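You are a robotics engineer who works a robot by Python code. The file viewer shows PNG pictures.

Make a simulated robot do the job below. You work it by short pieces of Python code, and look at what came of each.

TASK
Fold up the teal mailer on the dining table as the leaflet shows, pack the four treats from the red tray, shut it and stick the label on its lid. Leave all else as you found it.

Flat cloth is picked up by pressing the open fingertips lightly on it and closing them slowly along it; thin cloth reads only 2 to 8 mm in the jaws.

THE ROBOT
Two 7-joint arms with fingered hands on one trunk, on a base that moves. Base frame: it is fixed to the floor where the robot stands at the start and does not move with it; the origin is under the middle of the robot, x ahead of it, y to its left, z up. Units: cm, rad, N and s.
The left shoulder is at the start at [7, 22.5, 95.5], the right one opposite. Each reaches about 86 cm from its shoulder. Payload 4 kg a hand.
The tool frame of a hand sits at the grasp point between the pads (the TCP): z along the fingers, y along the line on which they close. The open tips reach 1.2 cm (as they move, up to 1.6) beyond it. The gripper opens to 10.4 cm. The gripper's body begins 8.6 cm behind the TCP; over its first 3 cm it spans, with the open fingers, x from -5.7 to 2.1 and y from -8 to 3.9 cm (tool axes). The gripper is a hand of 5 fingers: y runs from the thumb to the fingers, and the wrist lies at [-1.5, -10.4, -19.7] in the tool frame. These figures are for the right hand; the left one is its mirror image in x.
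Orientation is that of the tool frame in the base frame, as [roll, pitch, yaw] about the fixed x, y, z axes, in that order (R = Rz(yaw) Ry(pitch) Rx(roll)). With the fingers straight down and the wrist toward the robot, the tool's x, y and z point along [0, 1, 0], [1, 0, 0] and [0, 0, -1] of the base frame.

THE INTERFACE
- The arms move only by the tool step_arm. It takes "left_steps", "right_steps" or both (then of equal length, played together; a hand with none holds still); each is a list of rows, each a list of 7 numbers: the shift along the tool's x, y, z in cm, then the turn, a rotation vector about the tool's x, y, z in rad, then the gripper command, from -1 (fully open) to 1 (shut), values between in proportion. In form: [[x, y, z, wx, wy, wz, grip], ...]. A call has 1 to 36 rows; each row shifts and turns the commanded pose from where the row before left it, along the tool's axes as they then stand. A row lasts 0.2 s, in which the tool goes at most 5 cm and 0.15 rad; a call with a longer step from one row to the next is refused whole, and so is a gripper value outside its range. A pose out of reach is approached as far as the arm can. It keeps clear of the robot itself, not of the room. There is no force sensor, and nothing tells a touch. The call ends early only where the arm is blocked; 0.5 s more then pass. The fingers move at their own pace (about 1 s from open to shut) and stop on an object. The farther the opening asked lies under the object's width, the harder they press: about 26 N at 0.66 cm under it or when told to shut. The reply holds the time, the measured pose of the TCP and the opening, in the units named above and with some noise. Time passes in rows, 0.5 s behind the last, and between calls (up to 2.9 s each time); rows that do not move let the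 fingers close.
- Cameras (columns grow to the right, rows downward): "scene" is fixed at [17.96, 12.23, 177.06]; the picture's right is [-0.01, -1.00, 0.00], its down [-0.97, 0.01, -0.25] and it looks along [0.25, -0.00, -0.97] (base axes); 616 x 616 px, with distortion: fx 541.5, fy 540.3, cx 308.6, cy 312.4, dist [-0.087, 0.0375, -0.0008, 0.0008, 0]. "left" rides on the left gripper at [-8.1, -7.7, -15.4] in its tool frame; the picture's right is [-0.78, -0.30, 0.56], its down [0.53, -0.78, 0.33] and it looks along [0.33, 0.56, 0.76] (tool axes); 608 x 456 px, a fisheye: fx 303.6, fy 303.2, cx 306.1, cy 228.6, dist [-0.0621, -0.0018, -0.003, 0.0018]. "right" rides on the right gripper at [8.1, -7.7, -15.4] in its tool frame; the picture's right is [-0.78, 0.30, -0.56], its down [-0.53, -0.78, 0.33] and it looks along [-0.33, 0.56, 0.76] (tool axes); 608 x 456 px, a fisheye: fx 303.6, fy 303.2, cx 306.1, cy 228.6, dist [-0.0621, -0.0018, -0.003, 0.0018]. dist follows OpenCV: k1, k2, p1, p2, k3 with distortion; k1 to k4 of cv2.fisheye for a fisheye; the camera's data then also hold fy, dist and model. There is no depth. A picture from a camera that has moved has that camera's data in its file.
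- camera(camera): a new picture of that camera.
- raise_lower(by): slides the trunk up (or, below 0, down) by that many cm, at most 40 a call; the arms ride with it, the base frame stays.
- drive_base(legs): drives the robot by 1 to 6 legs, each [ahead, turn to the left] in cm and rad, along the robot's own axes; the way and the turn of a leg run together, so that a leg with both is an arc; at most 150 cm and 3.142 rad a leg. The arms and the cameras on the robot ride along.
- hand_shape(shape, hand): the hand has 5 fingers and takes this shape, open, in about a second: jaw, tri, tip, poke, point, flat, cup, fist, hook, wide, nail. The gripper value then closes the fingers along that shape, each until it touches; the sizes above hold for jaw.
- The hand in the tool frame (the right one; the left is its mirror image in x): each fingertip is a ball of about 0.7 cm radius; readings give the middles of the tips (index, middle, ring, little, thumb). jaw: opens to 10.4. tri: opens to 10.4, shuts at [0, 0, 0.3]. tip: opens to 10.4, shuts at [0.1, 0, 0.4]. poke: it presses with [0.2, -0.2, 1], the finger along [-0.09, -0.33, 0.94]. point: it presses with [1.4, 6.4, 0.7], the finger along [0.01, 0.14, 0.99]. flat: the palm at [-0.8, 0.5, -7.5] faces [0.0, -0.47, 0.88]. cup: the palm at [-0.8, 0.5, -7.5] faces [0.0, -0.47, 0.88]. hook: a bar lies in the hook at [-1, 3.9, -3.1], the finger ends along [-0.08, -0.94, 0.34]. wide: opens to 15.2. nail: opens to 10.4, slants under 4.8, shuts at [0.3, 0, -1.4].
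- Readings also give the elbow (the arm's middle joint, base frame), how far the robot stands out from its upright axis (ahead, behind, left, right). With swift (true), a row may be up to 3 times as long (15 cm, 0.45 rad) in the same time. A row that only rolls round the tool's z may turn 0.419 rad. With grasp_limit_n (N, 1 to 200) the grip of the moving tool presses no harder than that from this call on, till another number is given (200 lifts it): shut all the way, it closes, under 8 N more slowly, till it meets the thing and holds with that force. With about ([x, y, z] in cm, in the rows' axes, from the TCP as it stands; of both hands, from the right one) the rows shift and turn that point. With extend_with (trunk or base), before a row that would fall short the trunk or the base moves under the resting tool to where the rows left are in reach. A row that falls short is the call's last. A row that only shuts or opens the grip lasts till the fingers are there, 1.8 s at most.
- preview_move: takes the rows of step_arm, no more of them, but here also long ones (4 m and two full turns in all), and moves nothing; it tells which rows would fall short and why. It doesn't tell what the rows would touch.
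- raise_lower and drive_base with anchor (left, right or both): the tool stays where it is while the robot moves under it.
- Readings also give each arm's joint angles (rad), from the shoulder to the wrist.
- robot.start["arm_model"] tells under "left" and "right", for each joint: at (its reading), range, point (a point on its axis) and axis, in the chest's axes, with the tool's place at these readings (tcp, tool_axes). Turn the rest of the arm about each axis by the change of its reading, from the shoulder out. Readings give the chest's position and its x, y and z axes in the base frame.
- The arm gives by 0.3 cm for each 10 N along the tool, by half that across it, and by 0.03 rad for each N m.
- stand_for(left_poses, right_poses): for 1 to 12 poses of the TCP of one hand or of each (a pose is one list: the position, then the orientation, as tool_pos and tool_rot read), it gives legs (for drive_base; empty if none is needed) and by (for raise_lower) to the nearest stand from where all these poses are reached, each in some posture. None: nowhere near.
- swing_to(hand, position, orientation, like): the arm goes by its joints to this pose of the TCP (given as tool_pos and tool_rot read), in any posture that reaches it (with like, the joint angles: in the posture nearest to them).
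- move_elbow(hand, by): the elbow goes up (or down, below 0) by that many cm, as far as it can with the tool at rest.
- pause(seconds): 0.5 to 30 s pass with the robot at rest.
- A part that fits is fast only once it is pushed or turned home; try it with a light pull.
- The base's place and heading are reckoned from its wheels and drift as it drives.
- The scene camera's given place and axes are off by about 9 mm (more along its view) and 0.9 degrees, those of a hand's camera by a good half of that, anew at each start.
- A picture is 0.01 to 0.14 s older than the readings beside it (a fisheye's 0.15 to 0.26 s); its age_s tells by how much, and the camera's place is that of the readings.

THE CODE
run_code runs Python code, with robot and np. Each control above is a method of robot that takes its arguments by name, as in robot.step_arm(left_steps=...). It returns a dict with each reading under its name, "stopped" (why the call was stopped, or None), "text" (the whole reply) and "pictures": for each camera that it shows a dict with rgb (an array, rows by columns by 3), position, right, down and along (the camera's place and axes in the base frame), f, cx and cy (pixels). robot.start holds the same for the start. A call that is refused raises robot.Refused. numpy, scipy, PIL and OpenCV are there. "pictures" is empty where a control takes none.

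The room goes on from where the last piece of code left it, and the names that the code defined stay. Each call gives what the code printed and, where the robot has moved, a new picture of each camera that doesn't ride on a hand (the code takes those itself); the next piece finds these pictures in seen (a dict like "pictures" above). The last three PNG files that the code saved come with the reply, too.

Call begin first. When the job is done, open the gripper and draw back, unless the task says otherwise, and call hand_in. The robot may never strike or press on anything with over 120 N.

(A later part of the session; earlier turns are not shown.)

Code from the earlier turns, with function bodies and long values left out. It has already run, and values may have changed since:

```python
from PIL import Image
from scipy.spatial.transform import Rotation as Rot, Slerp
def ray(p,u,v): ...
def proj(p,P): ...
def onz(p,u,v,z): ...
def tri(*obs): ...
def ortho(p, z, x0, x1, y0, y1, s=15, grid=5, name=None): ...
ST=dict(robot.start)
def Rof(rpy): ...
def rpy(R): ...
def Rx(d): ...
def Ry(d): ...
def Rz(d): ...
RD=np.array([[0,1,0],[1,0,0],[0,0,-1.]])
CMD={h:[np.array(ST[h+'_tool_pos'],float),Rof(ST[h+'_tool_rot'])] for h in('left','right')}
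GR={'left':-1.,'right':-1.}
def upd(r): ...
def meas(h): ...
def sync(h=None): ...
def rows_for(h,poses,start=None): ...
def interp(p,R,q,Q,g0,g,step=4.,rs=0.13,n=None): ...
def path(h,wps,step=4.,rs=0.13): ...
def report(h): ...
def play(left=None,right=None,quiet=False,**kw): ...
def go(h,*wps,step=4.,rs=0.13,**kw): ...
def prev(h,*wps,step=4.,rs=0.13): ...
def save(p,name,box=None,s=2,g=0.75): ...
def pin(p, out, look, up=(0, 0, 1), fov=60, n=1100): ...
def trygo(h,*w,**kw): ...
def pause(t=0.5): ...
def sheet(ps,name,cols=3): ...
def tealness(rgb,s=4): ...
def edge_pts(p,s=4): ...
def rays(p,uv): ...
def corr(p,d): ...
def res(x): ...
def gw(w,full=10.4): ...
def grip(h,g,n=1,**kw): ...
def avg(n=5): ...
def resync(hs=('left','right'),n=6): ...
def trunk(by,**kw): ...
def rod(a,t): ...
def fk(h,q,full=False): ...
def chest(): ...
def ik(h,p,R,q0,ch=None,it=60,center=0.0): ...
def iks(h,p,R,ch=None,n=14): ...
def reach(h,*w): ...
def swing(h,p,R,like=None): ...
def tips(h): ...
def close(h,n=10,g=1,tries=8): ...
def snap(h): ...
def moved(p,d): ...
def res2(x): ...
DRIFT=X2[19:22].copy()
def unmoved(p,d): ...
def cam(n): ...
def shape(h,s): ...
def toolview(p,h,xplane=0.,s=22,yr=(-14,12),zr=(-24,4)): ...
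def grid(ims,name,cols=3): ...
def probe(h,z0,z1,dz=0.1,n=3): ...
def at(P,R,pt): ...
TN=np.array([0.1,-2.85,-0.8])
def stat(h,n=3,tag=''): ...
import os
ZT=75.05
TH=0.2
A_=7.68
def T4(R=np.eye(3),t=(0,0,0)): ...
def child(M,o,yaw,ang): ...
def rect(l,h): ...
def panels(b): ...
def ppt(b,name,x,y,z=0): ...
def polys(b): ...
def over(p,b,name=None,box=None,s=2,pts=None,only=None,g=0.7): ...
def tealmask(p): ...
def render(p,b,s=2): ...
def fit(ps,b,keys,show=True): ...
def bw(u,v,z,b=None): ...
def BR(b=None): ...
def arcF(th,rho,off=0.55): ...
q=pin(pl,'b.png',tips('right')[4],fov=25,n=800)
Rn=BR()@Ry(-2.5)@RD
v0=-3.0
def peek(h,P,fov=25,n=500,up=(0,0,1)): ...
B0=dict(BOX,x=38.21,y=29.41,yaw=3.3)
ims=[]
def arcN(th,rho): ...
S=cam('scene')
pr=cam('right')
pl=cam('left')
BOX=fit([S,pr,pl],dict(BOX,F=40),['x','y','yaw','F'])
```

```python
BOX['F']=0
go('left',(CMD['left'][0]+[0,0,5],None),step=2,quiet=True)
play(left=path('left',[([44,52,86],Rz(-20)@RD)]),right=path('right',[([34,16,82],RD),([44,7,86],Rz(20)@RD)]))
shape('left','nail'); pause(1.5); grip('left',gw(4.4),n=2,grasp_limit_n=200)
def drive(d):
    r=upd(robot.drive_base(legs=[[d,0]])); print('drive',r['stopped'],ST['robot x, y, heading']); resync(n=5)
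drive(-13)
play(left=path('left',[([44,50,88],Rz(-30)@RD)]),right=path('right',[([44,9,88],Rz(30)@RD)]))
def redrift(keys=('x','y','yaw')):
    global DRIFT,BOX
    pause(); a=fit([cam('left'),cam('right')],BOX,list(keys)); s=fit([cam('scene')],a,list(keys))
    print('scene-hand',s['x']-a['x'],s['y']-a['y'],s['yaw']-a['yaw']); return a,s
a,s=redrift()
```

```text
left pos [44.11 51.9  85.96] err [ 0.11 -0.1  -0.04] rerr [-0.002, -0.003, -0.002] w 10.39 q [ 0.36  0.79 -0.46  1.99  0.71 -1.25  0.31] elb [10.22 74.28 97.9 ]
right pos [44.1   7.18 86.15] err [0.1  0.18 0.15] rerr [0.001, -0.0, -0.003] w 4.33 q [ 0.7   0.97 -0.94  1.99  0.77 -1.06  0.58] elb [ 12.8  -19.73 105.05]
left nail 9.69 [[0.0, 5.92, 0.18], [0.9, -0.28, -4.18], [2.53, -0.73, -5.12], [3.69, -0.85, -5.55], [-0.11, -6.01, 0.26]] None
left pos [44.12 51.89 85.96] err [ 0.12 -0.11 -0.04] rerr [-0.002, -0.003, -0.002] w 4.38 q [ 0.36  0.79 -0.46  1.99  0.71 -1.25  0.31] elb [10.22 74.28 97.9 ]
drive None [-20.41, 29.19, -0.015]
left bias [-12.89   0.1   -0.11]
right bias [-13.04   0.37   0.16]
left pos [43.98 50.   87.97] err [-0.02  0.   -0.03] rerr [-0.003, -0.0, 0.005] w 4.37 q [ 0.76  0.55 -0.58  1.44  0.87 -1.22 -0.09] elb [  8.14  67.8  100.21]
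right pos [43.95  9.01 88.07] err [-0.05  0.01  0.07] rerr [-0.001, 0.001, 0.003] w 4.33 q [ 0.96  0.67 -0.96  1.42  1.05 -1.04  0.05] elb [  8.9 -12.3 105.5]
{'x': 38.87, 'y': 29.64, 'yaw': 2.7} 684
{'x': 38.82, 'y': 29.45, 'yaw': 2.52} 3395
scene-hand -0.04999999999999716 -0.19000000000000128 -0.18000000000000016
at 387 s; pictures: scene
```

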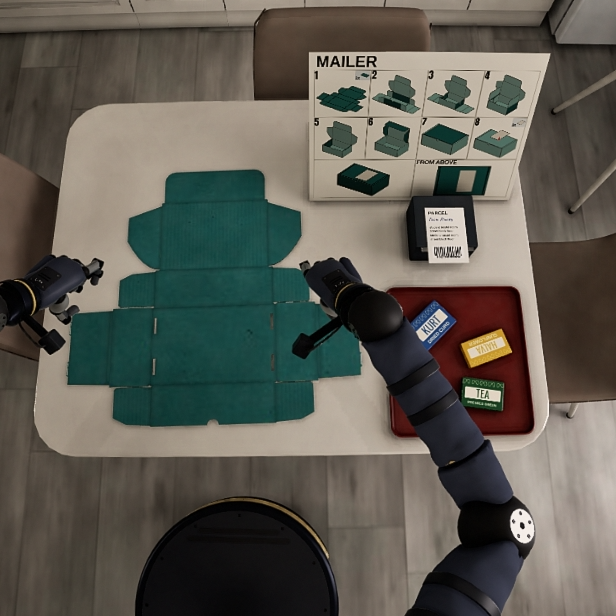

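```python
DRIFT+=np.array([-0.03,-0.12,np.radians(-0.1)]); BOX=fit([cam('scene')],s,['x','y','yaw'])
Rp=Ry(7)@RD
IC={h:np.array(ST[h+'_fingertips'][0]) for h in CMD}; print(IC)
def both(fl,fr,step=4.,rs=0.13,**kw):
    a=path('left',fl,step,rs); b=path('right',fr,step,rs)
    if len(fl)==len(fr)==1 and len(a)!=len(b):
        n=max(len(a),len(b)); out=[]
        for h,w in(('left',fl[0]),('right',fr[0])):
            p,R=CMD[h]; q=p if w[0] is None else np.array(w[0],float); Q=R if len(w)<2 or w[1] is None else w[1]; g=GR[h] if len(w)<3 or w[2] is None else w[2]
            out.append(interp(p,R,q,Q,g,g,n=n))
        a,b=out
    return play(left=a,right=b,**kw)
def pp(u,z,b=None): return [(at(bw(u,23,z,b),Rp,IC['left']),Rp)],[(at(bw(u,-23,z,b),Rp,IC['right']),Rp)]
print(reach('left',*pp(9.2,3)[0]),reach('right',*pp(9.2,3)[1]))
both(*pp(9.2,3)); both(*pp(9.2,1.2),step=1); resync(n=5)
for z in (0.85,0.7,0.55,0.4):
    both(*pp(9.2,z),quiet=True); a=avg(3); print(z,[round(a[h][0][2]-CMD[h][0][2],2) for h in CMD],[np.round(Rot.from_matrix(a[h][1]@CMD[h][1].T).as_rotvec(),3).tolist() for h in CMD])
```

```text
{'x': 38.78, 'y': 29.64, 'yaw': 2.57} 3447
{'left': array([-0.09,  2.88, -1.39]), 'right': array([ 0.13,  2.95, -1.34])}
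(True, 'every row is in reach') (True, 'every row is in reach')
left pos [43.76 53.23 77.02] err [-0.15  0.11 -0.  ] rerr [0.003, -0.002, -0.003] w 4.37 q [ 0.66  0.45 -0.59  1.27  0.48 -1.17  0.4 ] elb [ 6.6  64.94 96.75]
right pos [45.79  6.93 77.11] err [-0.12 -0.02  0.03] rerr [0.001, -0.004, 0.002] w 4.33 q [ 0.89  0.5  -1.01  1.15  0.68 -1.03  0.58] elb [  9.82  -7.77 101.77]
left pos [43.91 53.07 75.42] err [-0.   -0.05  0.2 ] rerr [0.003, -0.002, -0.003] w 4.37 q [ 0.64  0.43 -0.6   1.23  0.47 -1.13  0.4 ] elb [ 6.17 64.51 95.97]
right pos [45.89  6.98 75.31] err [-0.02  0.03  0.03] rerr [-0.001, -0.002, 0.002] w 4.33 q [ 0.88  0.47 -1.02  1.09  0.67 -0.99  0.57] elb [  9.56  -7.09 101.23]
left bias [-0.   -0.05  0.2 ]
right bias [-0.02  0.03  0.04]
0.85 [np.float64(-0.0), np.float64(-0.01)] [[0.003, -0.002, -0.003], [-0.001, -0.002, 0.002]]
0.7 [np.float64(-0.11), np.float64(-0.03)] [[0.003, -0.002, -0.003], [-0.001, -0.002, 0.002]]
0.55 [np.float64(-0.0), np.float64(0.05)] [[0.0, -0.001, 0.006], [0.0, -0.003, 0.001]]
0.4 [np.float64(0.16), np.float64(0.17)] [[-0.0, -0.003, 0.006], [0.0, -0.004, 0.0]]
at 401 s; pictures: scene
```

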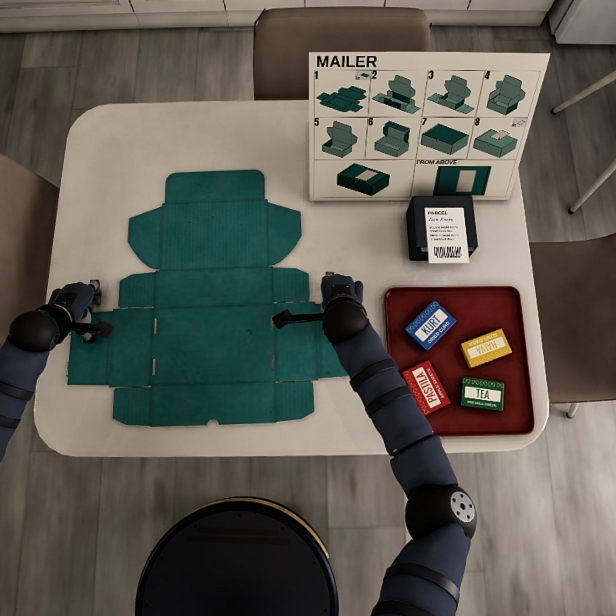

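```python
both(*pp(7.9,0.52),step=0.7,quiet=True)
Bt=dict(BOX,x=30.5,y=29.8,yaw=1.2)
both(*pp(7.9,0.52,Bt),step=0.7)
BOX=fit([cam('scene')],Bt,['x','y','yaw'])
```

```text
left pos [35.03 53.19 74.56] err [0.14 0.14 0.02] rerr [0.003, 0.0, 0.005] w 4.33 q [ 0.39  0.57 -0.56  1.62  0.41 -1.21  0.55] elb [-0.96 68.65 94.11]
right pos [35.93  6.92 74.73] err [0.14 0.08 0.13] rerr [0.0, -0.004, 0.0] w 4.33 q [ 0.68  0.69 -1.02  1.56  0.55 -1.08  0.81] elb [  3.19 -13.27  99.66]
{'x': 30.67, 'y': 29.72, 'yaw': 1.19} 3385
at 405 s; pictures: scene
```

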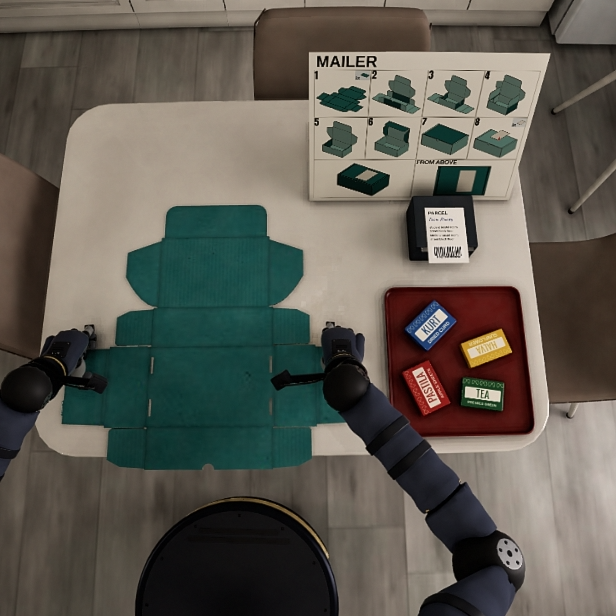

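```python
Bt=dict(BOX,x=21.9,y=29.7,yaw=1.2)
print(reach('left',*pp(7.9,0.52,Bt)[0]),reach('right',*pp(7.9,0.52,Bt)[1]))
both(*pp(7.9,0.52,Bt),step=0.7)
both(*pp(8.6,0.7,Bt),quiet=True); both(*pp(8.6,6,Bt),step=2)
BOX=fit([cam('scene')],Bt,['x','y','yaw']); save(cam('left'),'a.png')
```

```text
(True, 'every row is in reach') (True, 'every row is in reach')
left pos [26.15 53.02 74.65] err [-0.14  0.07  0.11] rerr [0.003, 0.0, 0.005] w 4.32 q [ 0.16  0.7  -0.53  1.93  0.36 -1.25  0.69] elb [-7.58 71.86 94.03]
right pos [27.24  6.76 74.67] err [0.05 0.02 0.07] rerr [0.0, -0.004, 0.0] w 4.35 q [ 0.53  0.86 -1.03  1.89  0.45 -1.14  0.99] elb [ -1.69 -17.33 100.31]
left pos [26.91 52.93 79.92] err [-0.08 -0.04 -0.1 ] rerr [-0.0, 0.003, 0.005] w 4.31 q [ 0.24  0.72 -0.5   2.02  0.44 -1.4   0.68] elb [-5.43 72.84 95.36]
right pos [27.92  6.78 80.33] err [0.03 0.02 0.25] rerr [0.001, -0.002, 0.0] w 4.35 q [ 0.6   0.89 -0.98  1.98  0.55 -1.26  0.96] elb [ -0.43 -18.09 102.07]
{'x': 21.92, 'y': 29.52, 'yaw': 1.05} 3608
at 410 s; pictures: scene, a.png
```

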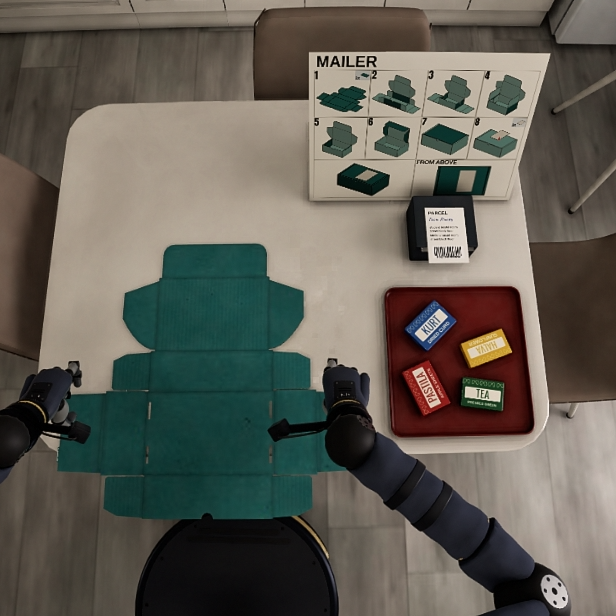

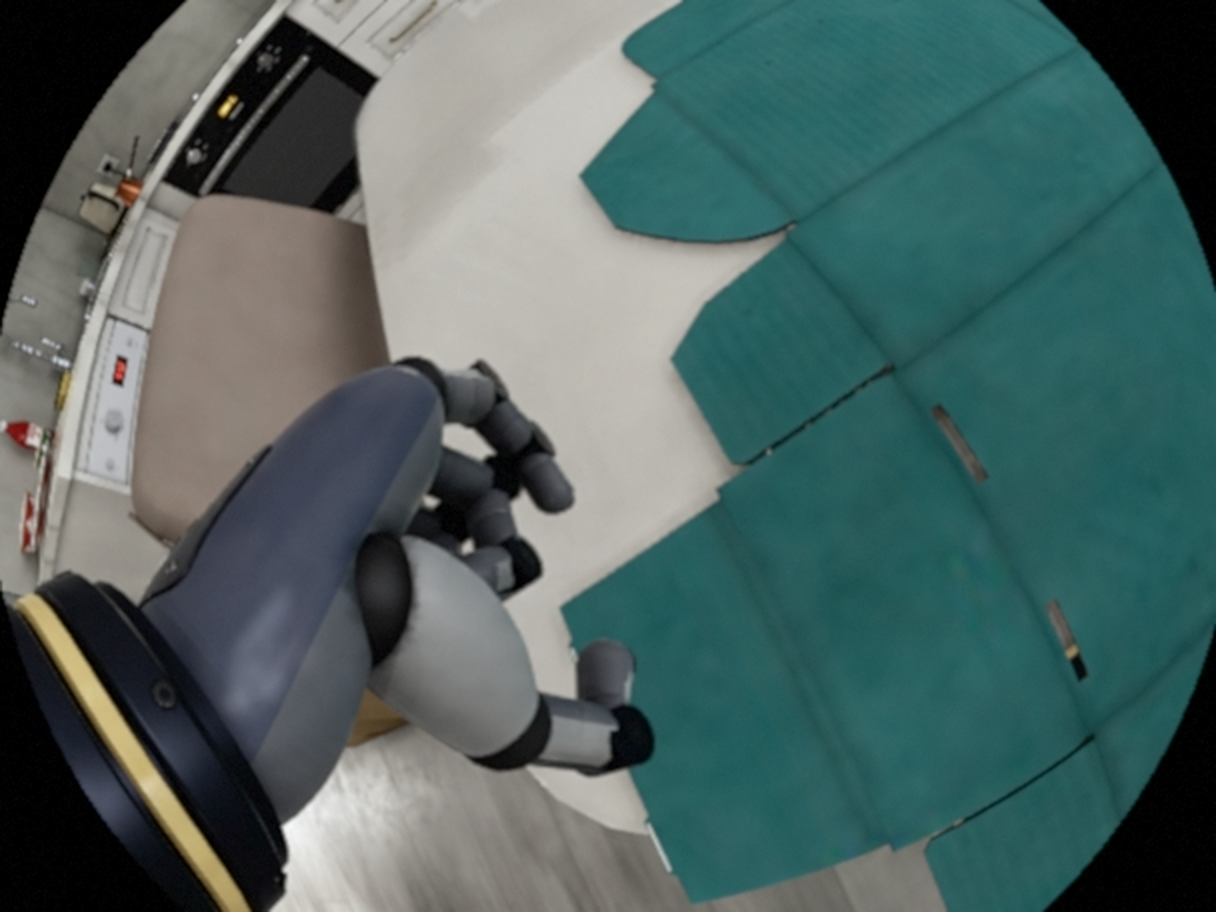

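```python
def setshape(h,s,w=None):
    shape(h,s); pause(1.5)
    if w is not None: grip(h,gw(w),n=2,quiet=True,grasp_limit_n=200); pause(0.5)
    print(h,ST[h+'_gripper_width'],ST[h+'_fingertips'])
setshape('left','jaw',7)
RL=BR()@Rz(-90)@RD
trygo('left',(bw(-1.2,5.5,5),RL)); go('left',(bw(-1.2,5.5,1.9),RL),step=1.5,quiet=True); resync(['left'],n=4)
go('left',(bw(-1.2,5.5,0.9),RL),step=0.5,quiet=True); stat('left')
TC=np.array(ST['right_fingertips'][4]); print(TC)
def poseF(th,rho=6.5,v=-7,pitch=None):
    t=np.radians(th); P=bw(-A_-rho*np.cos(t)-0.78*np.sin(t),v,0.1+rho*np.sin(t)-0.78*np.cos(t))
    R=BR()@Ry(-25+25*min(th,100)/100 if pitch is None else pitch)@RD; return at(P,R,TC),R
R0_=BR()@Ry(-25)@RD
w=[(at(bw(-17.5,-7,5),R0_,TC),R0_),(at(bw(-17.3,-7,-1.1),R0_,TC),R0_),(at(bw(-14.2,-7,-1.0),R0_,TC),R0_)]
print(reach('right',*w,*[poseF(t) for t in (0,30,60,90,120)]))
```

```text
left jaw 9.24 [[-0.52, 5.65, 0.4], [1.16, 5.22, 0.52], [2.65, 5.28, 0.21], [4.26, 4.81, -1.37], [-0.11, -5.83, 0.2]] None
left 6.88 [[-0.6, 4.17, 0.38], [1.07, 4.28, 0.42], [2.63, 4.19, -0.01], [4.29, 4.36, -1.2], [0.05, -4.3, 0.34]]
left pos [20.43 35.1  79.98] err [-0.19  0.1  -0.07] rerr [-0.003, -0.001, 0.003] w 6.88 q [ 0.54  0.62 -0.89  1.89  1.19 -1.2  -0.67] elb [ 2.14 69.63 96.37]
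left bias [ 0.03 -0.02  0.06]
 left cmd [20.62 35.   75.95] d [ 0.09 -0.08  0.43] r [-0.006, 0.003, -0.003] idx [-0.55, 3.67, 0.42] th [0.0, -3.78, 0.41]
[ 0.05 -2.95 -1.5 ]
(True, 'every row is in reach')
at 423 s; pictures: scene
```

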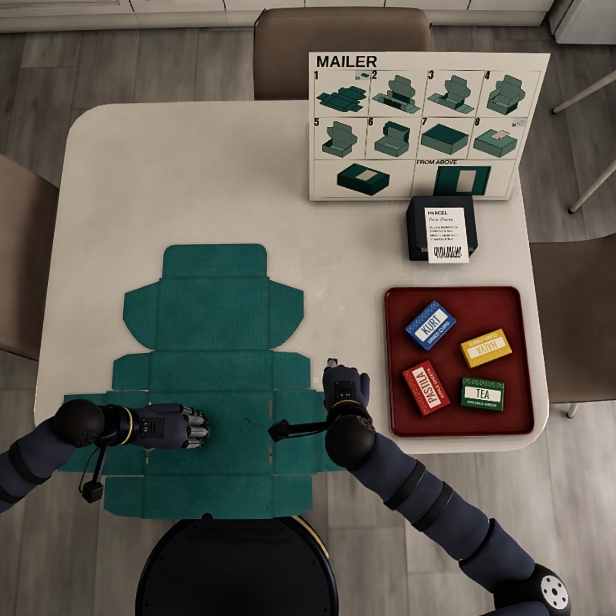

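```python
go('right',w[0]); go('right',w[1],step=2); resync(['right'],n=3); go('right',w[2],step=1)
ims=[peek('right',bw(-14,-4,0),fov=60,up=(0,0,1))]
def arc(h,f,ths,**kw): return play(**{h:[(*f(t),GR[h]) for t in ths]},**kw)
arc('right',poseF,np.arange(0,61,5))
S=cam('scene'); pr=cam('right'); pl=cam('left'); BOX=fit([S,pr,pl],dict(BOX,F=55),['x','y','yaw','F']); over(pr,BOX,'a.png'); over(pl,BOX,'b.png')
```

```text
right pos [ 7.83 22.27 79.99] err [-0.03  0.06  0.05] rerr [0.0, -0.0, -0.005] w 4.34 q [ 0.06  0.6  -1.48  2.3  -0.97 -1.56  1.42] elb [-12.15 -10.15  91.45]
right pos [ 7.94 22.16 74.05] err [-0.12 -0.05  0.21] rerr [-0.0, 0.002, -0.002] w 4.34 q [ 0.05  0.6  -1.49  2.1  -0.99 -1.46  1.57] elb [-12.47 -10.45  90.87]
right bias [-0.1  -0.05  0.24]
right pos [11.18 22.35 73.83] err [ 0.02  0.08 -0.11] rerr [-0.0, 0.001, 0.007] w 4.34 q [ 0.1   0.59 -1.44  2.08 -0.91 -1.4   1.55] elb [-10.98  -9.84  91.16]
right pos [13.83 22.43 79.25] err [ 0.22  0.11 -0.17] rerr [0.006, -0.007, 0.002] w 4.39 q [ 0.23  0.56 -1.26  2.29 -0.41 -1.57  1.26] elb [-6.78 -9.03 91.5 ]
{'x': 22.25, 'y': 29.44, 'yaw': 1.76, 'F': 54.51} 4891
at 432 s; pictures: scene, a.png, b.png
```

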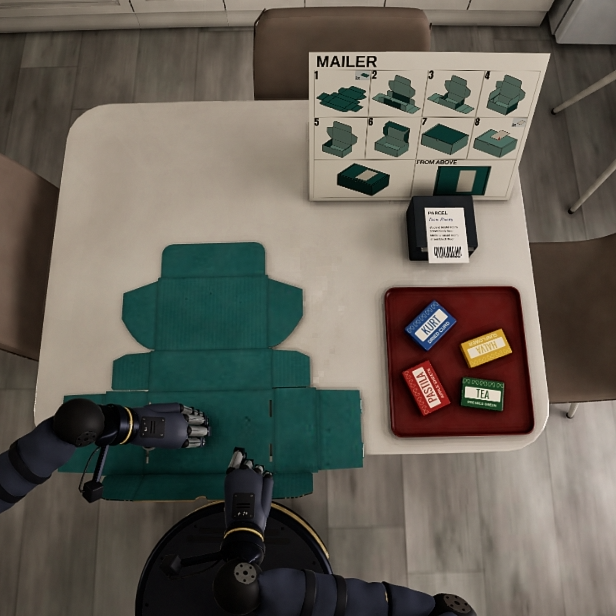

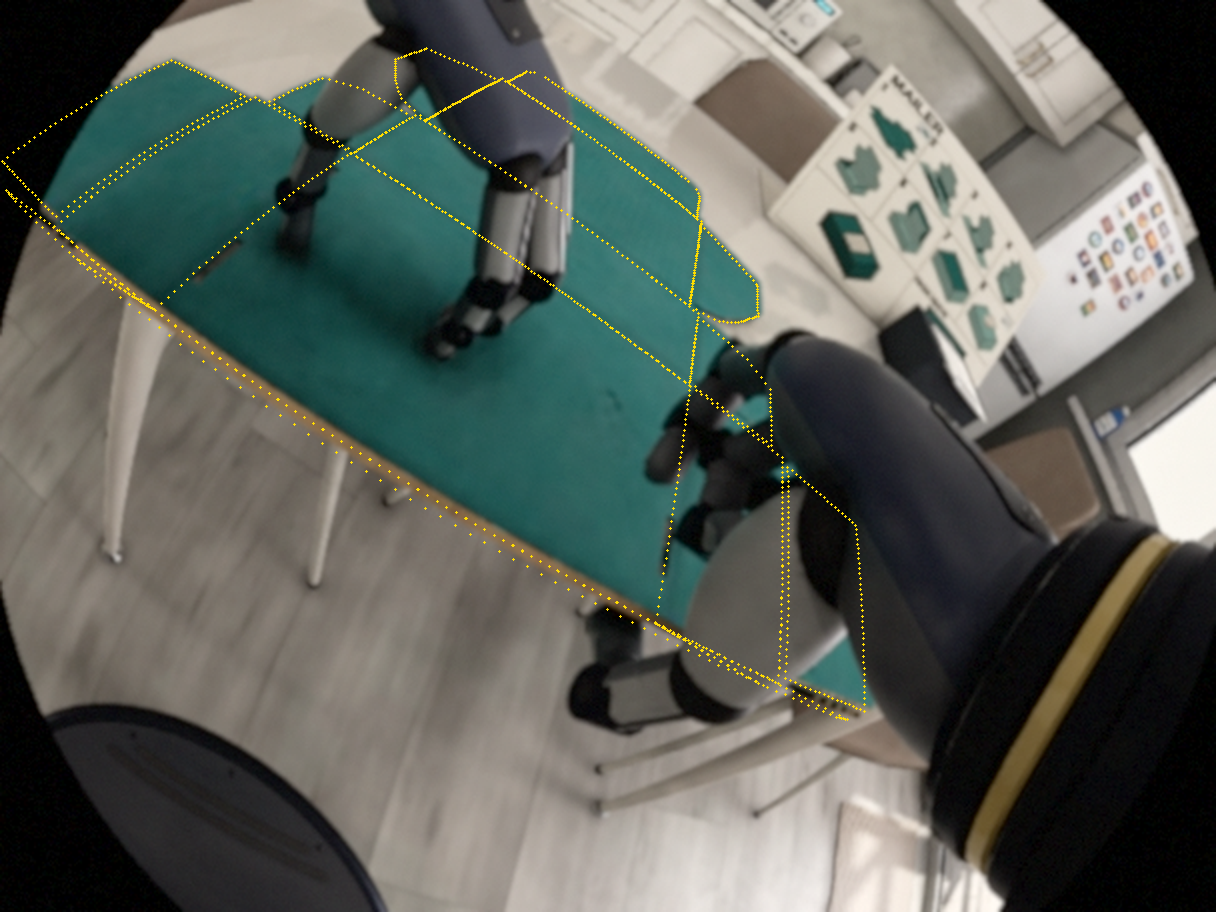

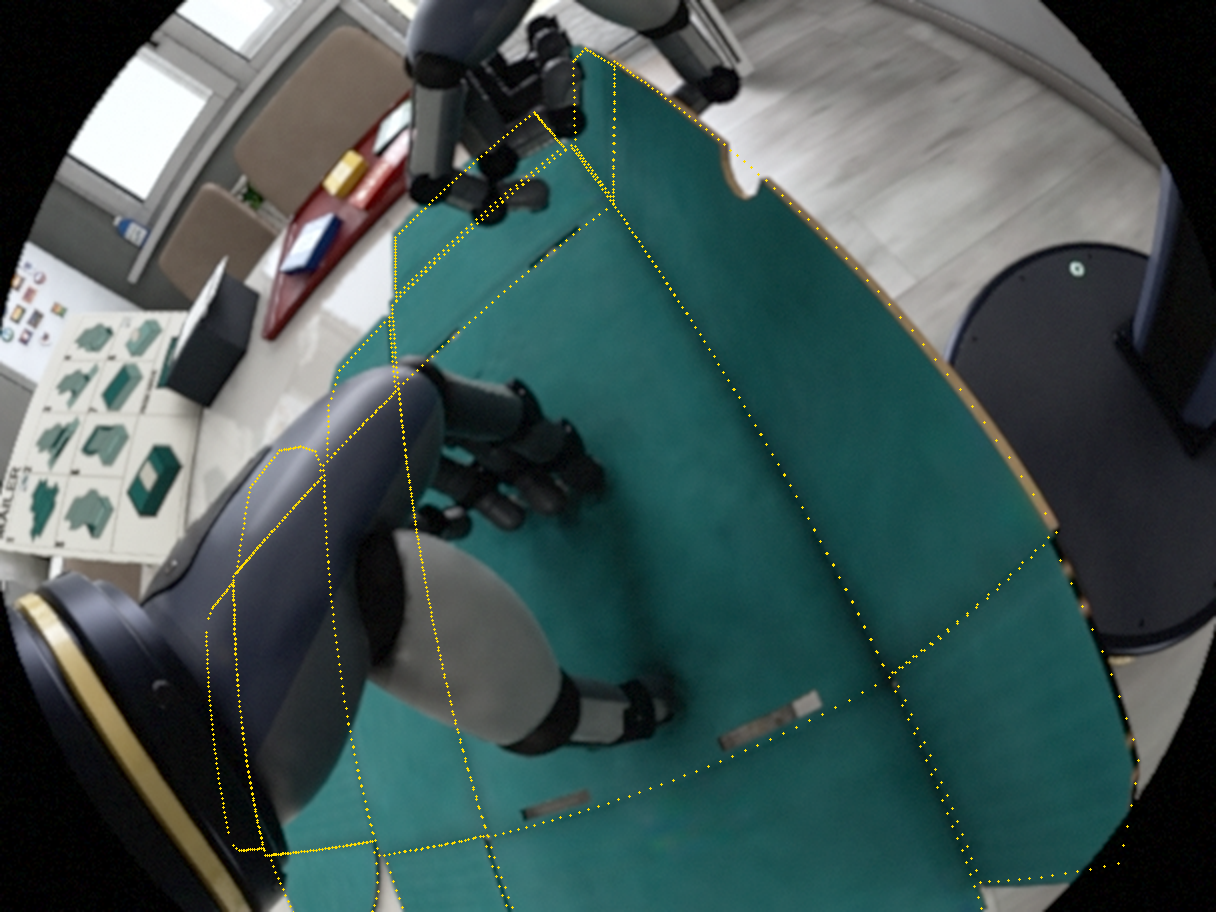

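```python
def look(keys,guess={},out=None,cams=('scene','right','left'),show=None):
    global BOX,PIC
    PIC={n:cam(n) for n in cams}; BOX=fit(list(PIC.values()),dict(BOX,**guess),keys)
    if show: draw(show)
def draw(show=('scene','right','left'),b=None,ov=True,box=None):
    for n,f in zip(show,('a.png','b.png','c.png')):
        if n=='scene': over(PIC[n],(b or BOX) if ov else None,f,box or (30,200,400,540),3)
        else: over(PIC[n],(b or BOX) if ov else None,f,s=1.7)
go('left',(CMD['left'][0]+[0,0,-0.15],None),quiet=True)
arc('right',poseF,np.arange(60,106,5)); stat('right'); look(['x','y','yaw','F'],dict(F=100)); im1=over(PIC['left'],BOX,s=1.5)
for t in (90,75,60,45):
    arc('right',poseF,np.linspace(t+10,t,3),quiet=True); look(['x','y','yaw','F'])
im2=over(PIC['left'],BOX,s=1.5); im3=over(PIC['right'],BOX,s=1.5); grid([im1,im2,im3],'a.png',2)
```

```text
right pos [18.67 22.34 80.32] err [0.   0.06 0.19] rerr [0.005, -0.005, -0.001] w 4.39 q [ 0.38  0.51 -1.09  2.2  -0.01 -1.6   1.13] elb [-2.26 -8.14 92.48]
 right cmd [18.67 22.28 80.13] d [0.04 0.07 0.2 ] r [0.005, -0.007, 0.0] idx [0.13, 2.95, -1.34] th [0.13, -3.03, -1.48]
{'x': 23.21, 'y': 29.78, 'yaw': 7.16, 'F': 85.12} 4054
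{'x': 23.35, 'y': 29.77, 'yaw': 8.01, 'F': 89.82} 4249
{'x': 22.29, 'y': 29.11, 'yaw': 10.47, 'F': 104.97} 7597
{'x': 20.68, 'y': 28.21, 'yaw': 14.45, 'F': 142.24} 12662
{'x': 19.54, 'y': 28.08, 'yaw': 17.56, 'F': 151.31} 15137
at 442 s; pictures: scene, a.png
```

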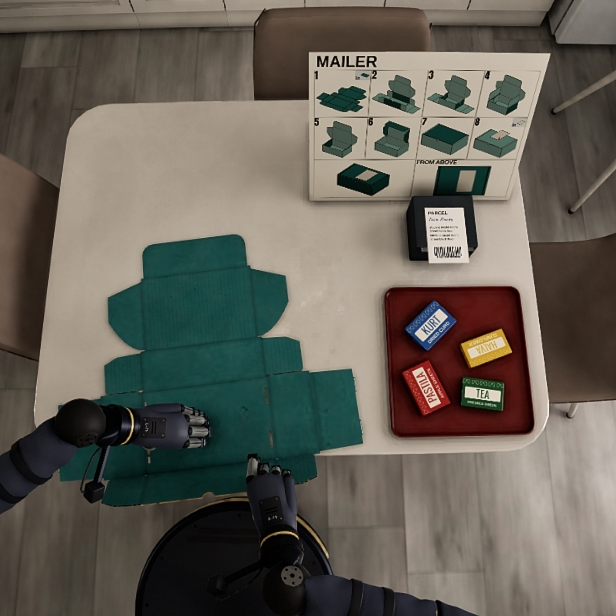

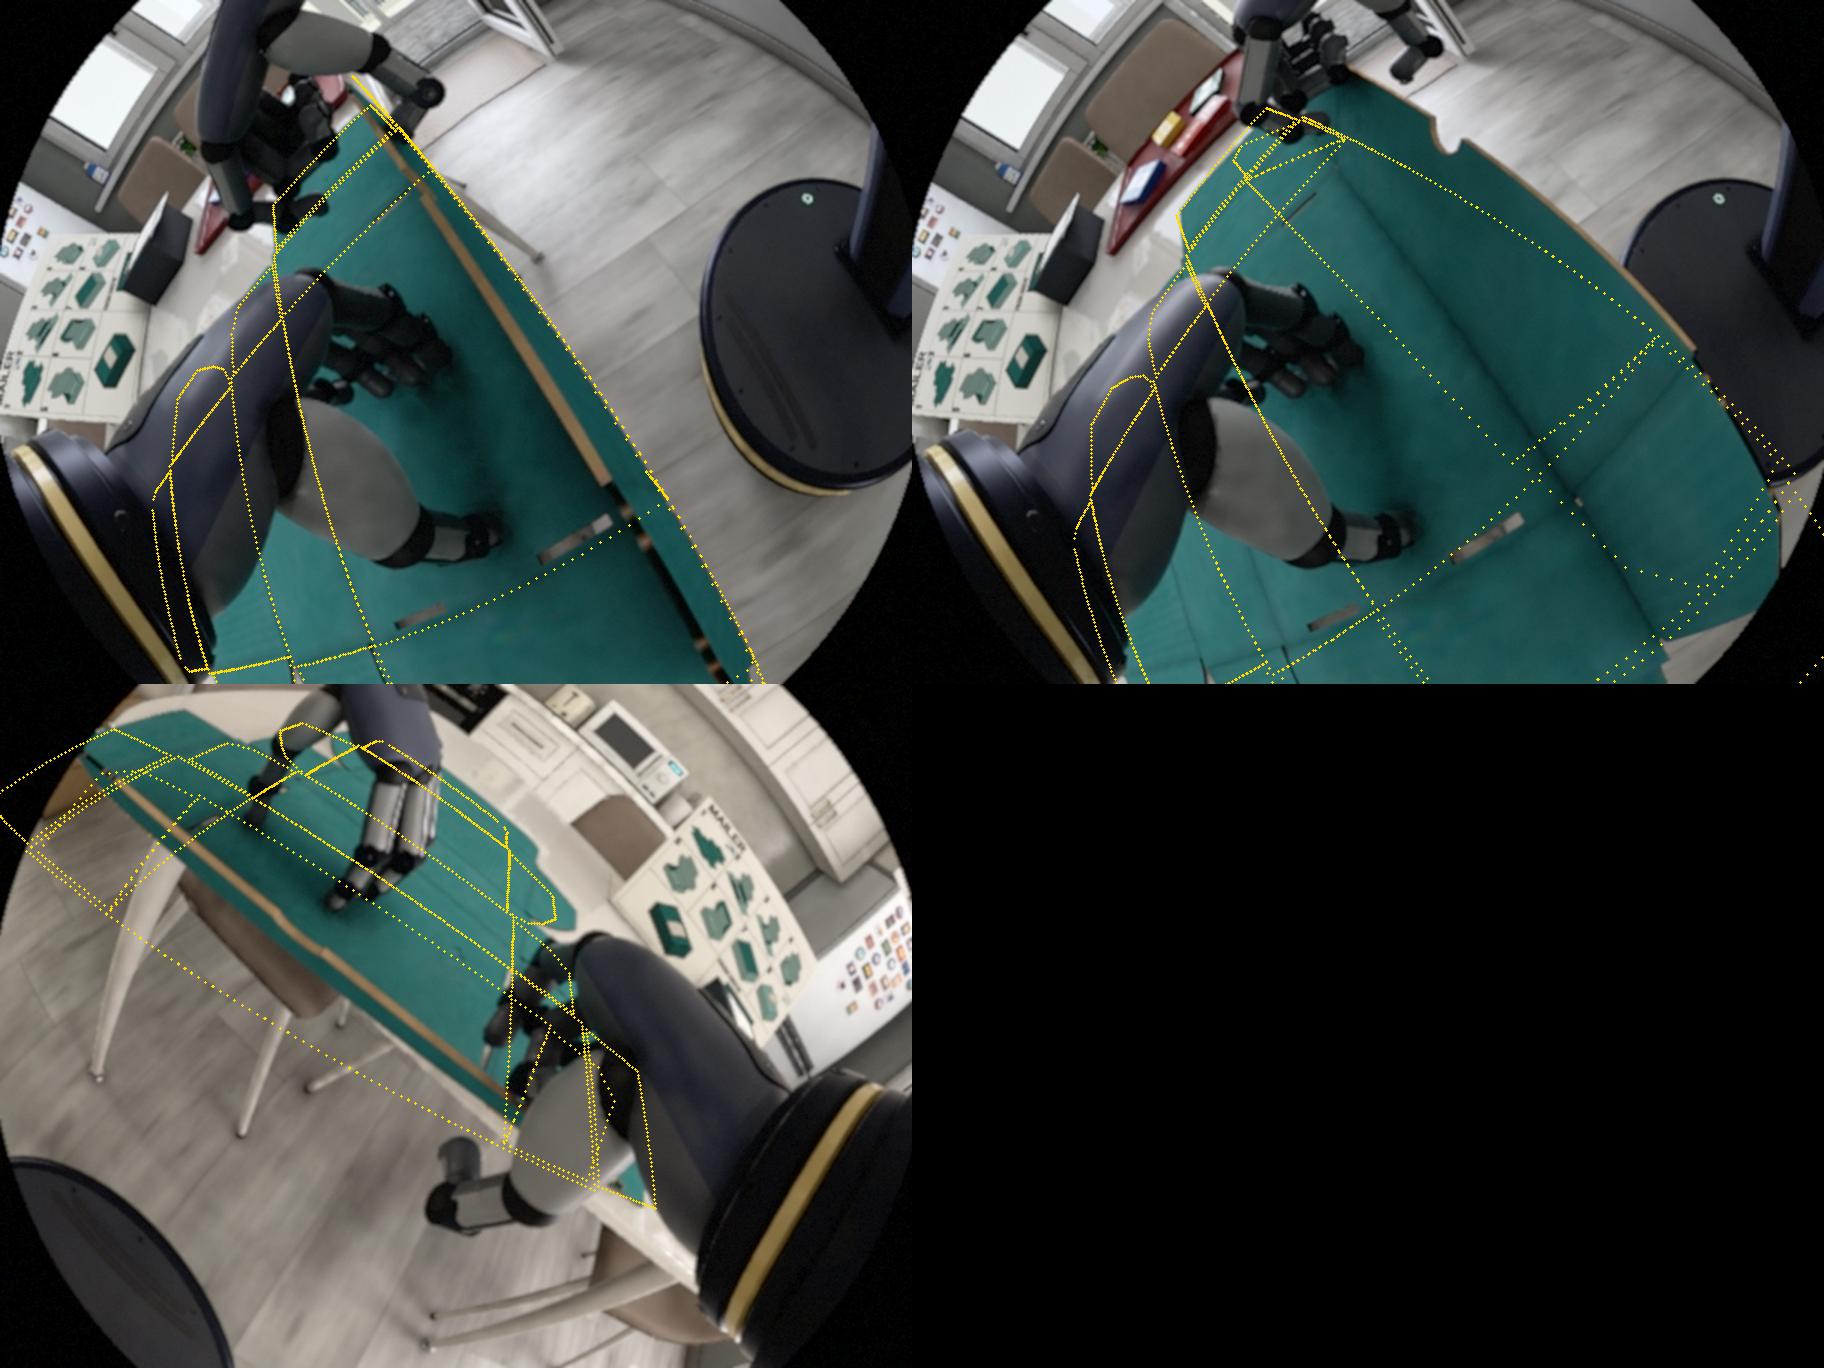

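```python
BOX.update(x=23.35,y=29.77,yaw=8,F=60)
def scan(ps,b,key,vals):
    Ms=[tealmask(p) for p in ps]; out=[]
    for v in vals:
        c=dict(b); c[key]=v; t=0
        for p,(te,bg) in zip(ps,Ms):
            m=render(p,c); t+=(((1-m)*te).sum()+(m*bg).sum())*(1 if p['model']!='fisheye' else 0.25)
        out.append(round(t))
    return dict(zip(vals,out))
print(scan(list(PIC.values()),BOX,'F',range(30,130,10)))
look(['x','y','yaw','F'],show=('scene','right','left')); stat('left')
```

```text
{30: 6737, 40: 5876, 50: 4840, 60: 6907, 70: 11223, 80: 16396, 90: 19678, 100: 19685, 110: 19717, 120: 19706}
{'x': 23.36, 'y': 29.83, 'yaw': 8.01, 'F': 51.63} 4763
 left cmd [20.62 35.   75.8 ] d [ 0.15 -0.21  0.55] r [-0.002, -0.001, -0.004] idx [-0.51, 4.21, 0.44] th [0.17, -4.03, 0.25]
at 443 s; pictures: scene, a.png, b.png, c.png
```

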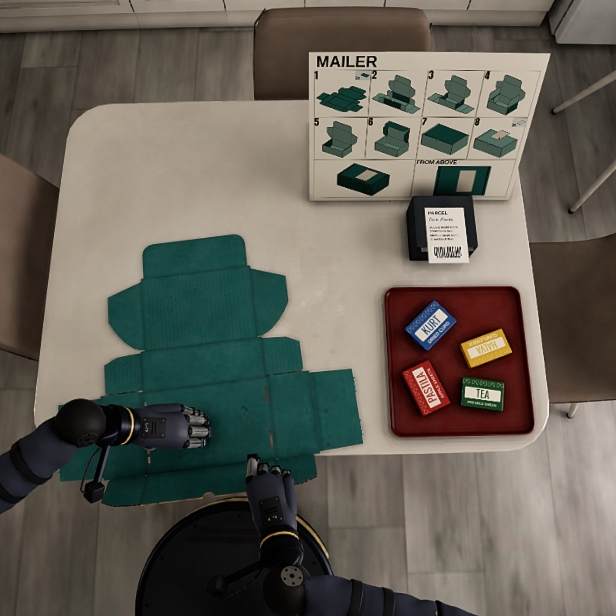

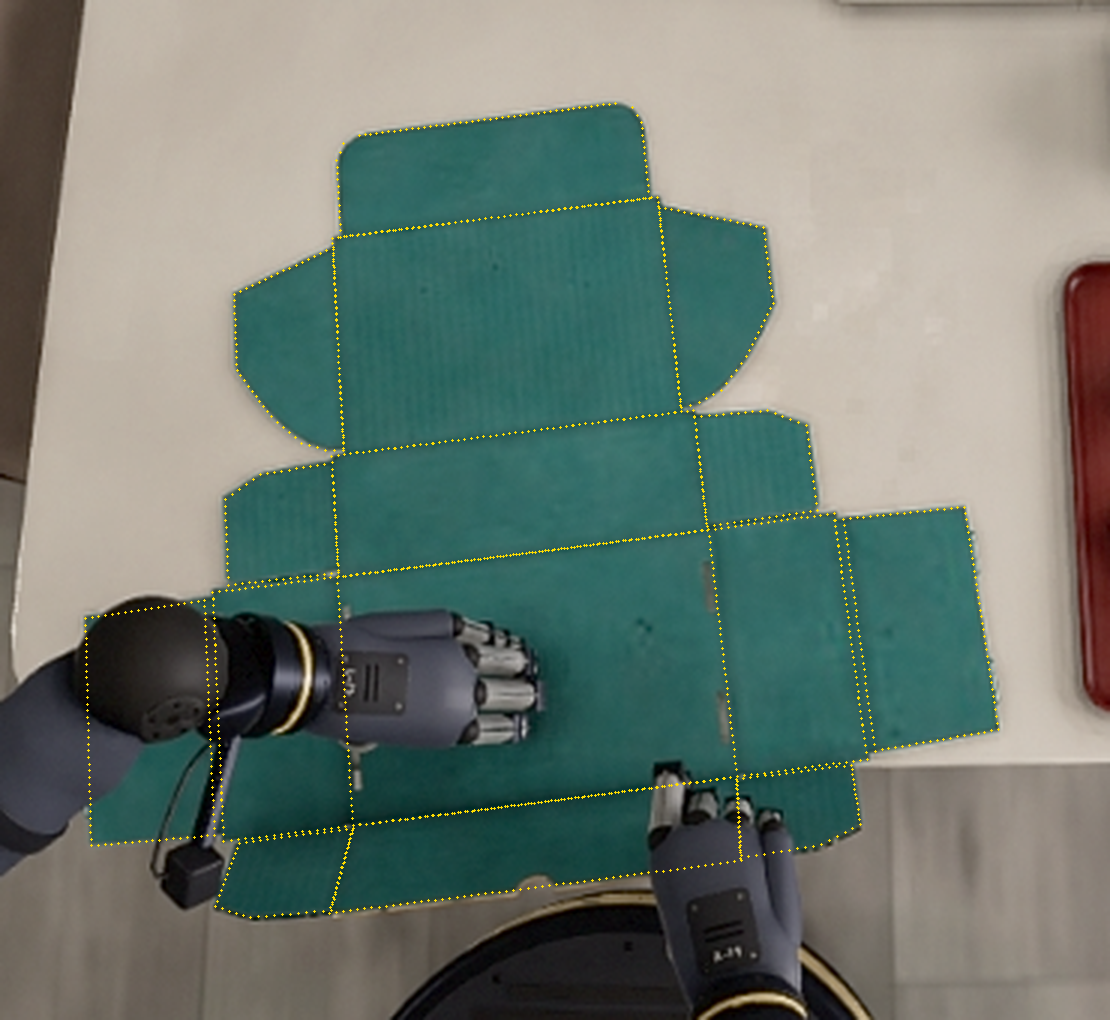

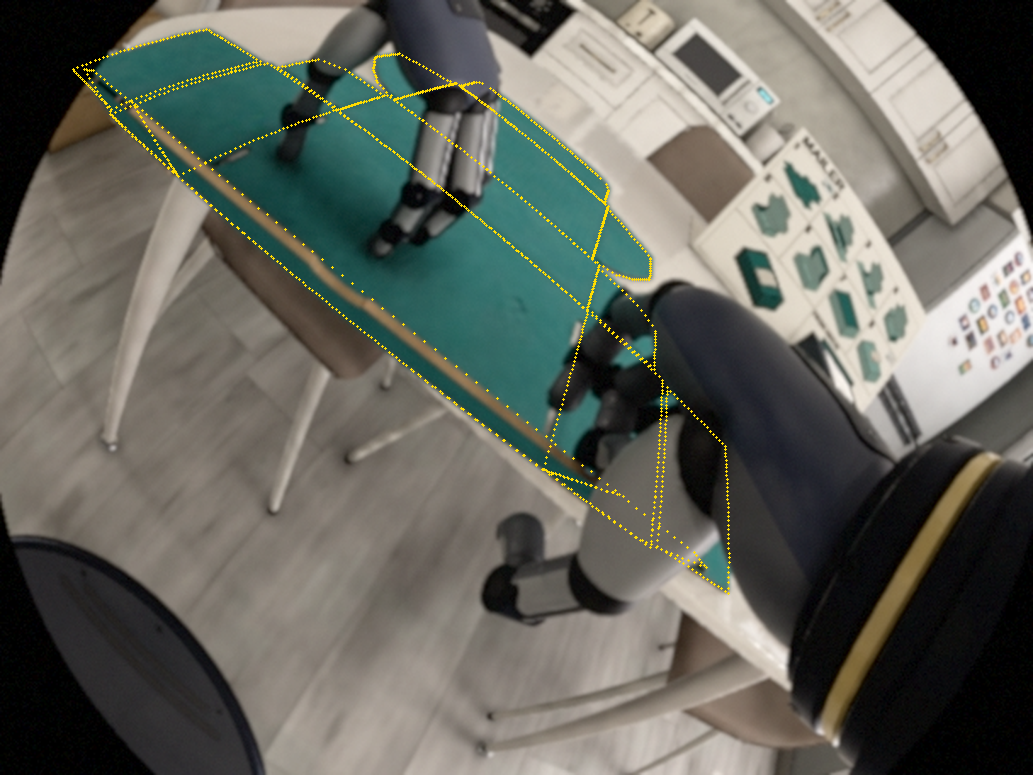

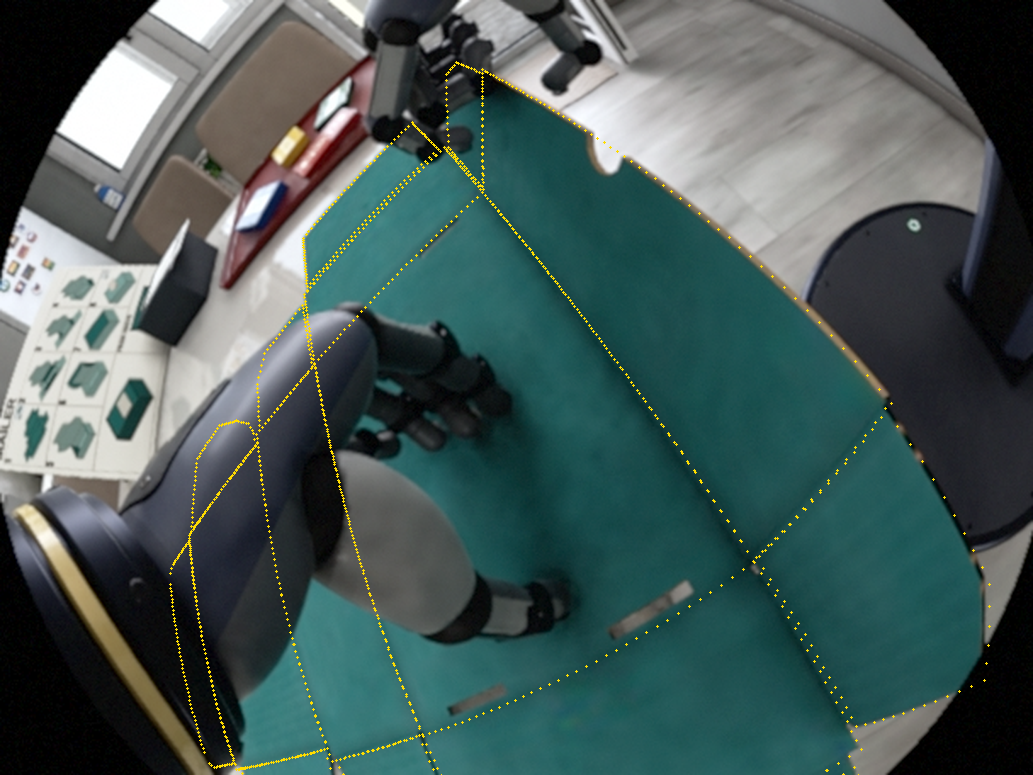

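```python
def hand_spheres(h,shp,w=5.):
    S=[]
    def seg(a,b,r,tag,r2=None):
        a=np.array(a,float); b=np.array(b,float); n=max(2,int(np.linalg.norm(b-a)/(0.7*r))+1)
        for t in np.linspace(0,1,n): S.append((*(a+(b-a)*t),r+((r2 or r)-r)*t,tag))
    mcp=[(0.6,3.3,-8),(-1.1,3.2,-8.2),(-2.8,2.9,-8.4),(-4.4,2.3,-8.8)]; s=w/2+0.72
    for m in mcp: seg(m,(m[0]*0.8-0.3,-5,-11.6),1.15,'palm',1.3)
    seg((-1.5,-6.8,-14.3),(-1.5,-10.4,-19.7),3.7,'wrist',4.4); seg((8.3,-8,-15.8),(8.8,-8.8,-16.9),2.1,'cam'); seg((8.3,-9,-17),(1,-9,-17.5),0.9,'cam')
    curl=lambda x,dz=0:[(x,3.2,-3.4+dz),(x,0.5,-3.3+dz),(x,-0.4,-4.7+dz)]
    if shp=='jaw':
        f=lambda x,dz:[(x,2.2+.75*s,-3.8+dz),(x,s+.65,-1.4+dz),(x,s,0.4+dz)]; F=[f(0.6,0),f(-1.1,0),f(-2.8,-.4),f(-4.3,-1.6)]; T=[(0.3,-2.15-.5*s,-5),(0,-s-.6,-1.7),(0,-s,0.3)]
    elif shp=='tip':
        F=[[(0.3,2.2+.75*s,-3.8),(0,s+.65,-1.4),(0,s,0.4)],curl(-1),curl(-2.6,-.6),curl(-3.9,-1.4)]; T=[(0.3,-2.15-.5*s,-5),(0,-s-.6,-1.7),(0,-s,0.3)]
    elif shp=='nail':
        F=[[(0.3,3.5+.8*s,-3.3-.3*s),(0.2,s+1.75,-1.8),(0.1,s,-1.38)],curl(-1),curl(-2.6,-.6),curl(-3.9,-1.4)]; T=[(0.3,-4.2,-5.3),(0.2,-s-2.1,-2.1),(0.1,-s,-1.5)]
    elif shp=='poke':
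        F=[[(0.4,2.2,-3.4),(0.3,0.8,-1.1),(0.2,0.1,0.3)],curl(-1),curl(-2.6,-.6),curl(-3.9,-1.4)]; T=[(0.5,-4.4,-5.2),(0.6,-2.1,-2.6),(0.6,-0.3,-4)]
    elif shp=='point':
        c=lambda x,dz=0:[(x,2.3,-3.5+dz),(x,-0.3,-4.1+dz),(x,-0.7,-5.6+dz)]
        F=[[(1.0,5.5,-3.8),(1.25,6.15,-1.6),(1.4,6.3,0.03)],c(-1),c(-2.6,-.6),c(-3.9,-1.2)]; T=[(1.2,-2.2,-4.7),(1.7,1,-2.2),(1.8,3.1,-2.7)]
    elif shp=='flat':
        F=[[tuple(np.array(m)+(np.array(t)-m)*k) for k in(.5,.78,1)] for m,t in zip(mcp,[(1.17,9.8,-2.4),(-1.13,10.6,-1.9),(-3.3,9.8,-2.4),(-5.5,7.6,-3.6)])]; T=[(2.5,1.2,-7.2),(3.5,4,-5.4),(4.13,5.6,-4.6)]
    for m,f,tag in zip(mcp,F,('index','mid','ring','little')):
        seg(m,f[0],0.8,tag); seg(f[0],f[1],0.72,tag); seg(f[1],f[2],0.65,tag)
    seg((0.5,-2.8,-9.5),T[0],1.4,'thumb',1.0); seg(T[0],T[1],0.75,'thumb'); seg(T[1],T[2],0.67,'thumb')
    C=np.array([x[:3] for x in S]); 
    if h=='left': C[:,0]*=-1
    return C,np.array([x[3] for x in S]),np.array([x[4] for x in S])
def hs(h,pose=None,shp=None,w=None):
    p,R=(pose or CMD[h])[:2]; C,r,t=hand_spheres(h,shp or ST[h+'_shape'],ST[h+'_gripper_width'] if w is None else w); return p+C@R.T,r,t
def pdist(M,pl,P):
    q=(P-M[:3,3])@M[:3,:3]; pl=np.array(pl,float); a=pl; b=np.roll(pl,-1,0); d=b-a
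    t=np.clip(((q[:,None,:2]-a)*d).sum(2)/(d*d).sum(1),0,1); e=np.linalg.norm(q[:,None,:2]-a-t[...,None]*d,axis=2).min(1)
    cr=d[:,0]*(q[:,None,1]-a[:,1])-d[:,1]*(q[:,None,0]-a[:,0]); ins=(cr>=0).all(1)|(cr<=0).all(1)
    return np.hypot(np.where(ins,0,e),q[:,2])-TH/2
def clear(H,b=None,other=None,lim=0.8):
    P,r,t=H; out={}
    for k,(M,pl) in panels(b or BOX).items():
        d=pdist(M,pl,P)-r
        for tag in set(t[d<lim]): out[k+':'+tag]=round(float(d[t==tag].min()),1)
    on=(P[:,0]>17.2)&(P[:,1]<64); d=np.where(on,P[:,2]-r-ZT,9)
    if d.min()<0.15: out['table:'+t[d.argmin()]]=round(float(d.min()),1)
    if other is not None:
        D=np.linalg.norm(P[:,None]-other[0],axis=2)-r[:,None]-other[1]; i,j=np.unravel_index(D.argmin(),D.shape)
        if D.min()<2.5: out['HAND %s-%s'%(t[i],other[2][j])]=round(float(D.min()),1)
    return out
PT={'right':np.array([1.4,6.3,0.03]),'left':np.array([-1.4,6.3,0.03])}
def poseF(th,rho=6.3,v=-2.5,pitch=-12,b=None):
    t=np.radians(th); P=bw(-A_-rho*np.cos(t)-0.8*np.sin(t),v,0.1+rho*np.sin(t)-0.8*np.cos(t),b)
    R=BR(b)@Rz(15)@Ry(pitch)@RD; return at(P,R,PT['right']),R
HL=(bw(2.5,-0.5,1.3),BR()@Rz(-90)@RD)
for th in (35,50,70,90,110,130,140):
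    b=dict(BOX,F=max(th,51)); print(th,clear(hs('right',poseF(th),'point'),b,hs('left',HL,'jaw',10)),clear(hs('left',HL,'jaw',10),b))
print(clear(hs('right')))
```

```text
35 {} {'base:mid': 0.0, 'base:index': 0.0, 'base:thumb': 0.1, 'base:ring': 0.5}
50 {'F:index': -0.5} {'base:mid': 0.0, 'base:index': 0.0, 'base:thumb': 0.1, 'base:ring': 0.5}
70 {'F:index': -0.1} {'base:mid': 0.0, 'base:index': 0.0, 'base:thumb': 0.1, 'base:ring': 0.5}
90 {'F:index': 0.1} {'base:mid': 0.0, 'base:index': 0.0, 'base:thumb': 0.1, 'base:ring': 0.5}
110 {'F:index': 0.1} {'base:mid': 0.0, 'base:index': 0.0, 'base:thumb': 0.1, 'base:ring': 0.5}
130 {'F:index': 0.1} {'base:mid': 0.0, 'base:index': 0.0, 'base:thumb': 0.1, 'base:ring': 0.5}
140 {'F:index': 0.0} {'base:mid': 0.0, 'base:index': 0.0, 'base:thumb': 0.1, 'base:ring': 0.5}
{'F:mid': 0.1, 'F:ring': 0.6, 'eFR:ring': 0.7}
at 443 s; pictures: none, as the robot has not moved
```

```python
go('right',(CMD['right'][0]+[-0.5,0,5],None),step=2,quiet=True)
setshape('right','point')
go('left',(CMD['left'][0]+[0,0,2],None),quiet=True); grip('left',-1,quiet=True)
def hold(h,P,R,zc=1.32,press=0.65):
    P=np.array(P,float); P[2]=ZT+zc+0.8; ok=trygo(h,(P,R),step=3,quiet=True)
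    if ok:
        P[2]=ZT+zc-press; go(h,(P,R),step=0.5,quiet=True); stat(h,n=2,tag='hold')
    return ok
hold('left',*HL,zc=1.25)
look(['x','y','yaw','F'])
p,R=poseF(25,rho=7.5)
trygo('right',(p+[-1,0,7],R),(p,R),step=2.5); print(clear(hs('right')))
```

```text
right point 0.01 [[1.46, 6.53, -0.15], [-0.96, -0.66, -5.49], [-2.5, -0.97, -5.77], [-3.69, -1.15, -6.14], [1.94, 3.2, -2.56]] None
right 9.6 [[1.38, 6.31, -0.02], [-0.95, -0.88, -5.74], [-2.46, -0.99, -6.32], [-3.68, -1.07, -6.65], [1.83, 3.03, -2.62]]
hold left cmd [25.91 29.68 75.65] d [-0.12 -0.03  0.57] r [-0.021, -0.006, -0.01] idx [-0.55, 5.92, 0.37] th [-0.01, -6.0, 0.24]
{'x': 23.35, 'y': 29.79, 'yaw': 8.04, 'F': 54.21} 4369
NOT REACHED right hand would fall short: row 1, 2, 3 (row 1: joint 4 at its end (1 is at the shoulder); short by 1.7 cm and 0.017 rad; another posture of the arm reaches the last pose; with extend_with the robot looks for a place from which the rows are in reach)
right fingertips at the last pose, as now bent (base frame): [[9.1, 25.3, 77.5], [2.5, 20.0, 81.6], [2.9, 18.4, 82.2], [3.3, 17.2, 82.6], [5.5, 24.2, 79.5]]
{}
at 453 s; pictures: scene
```

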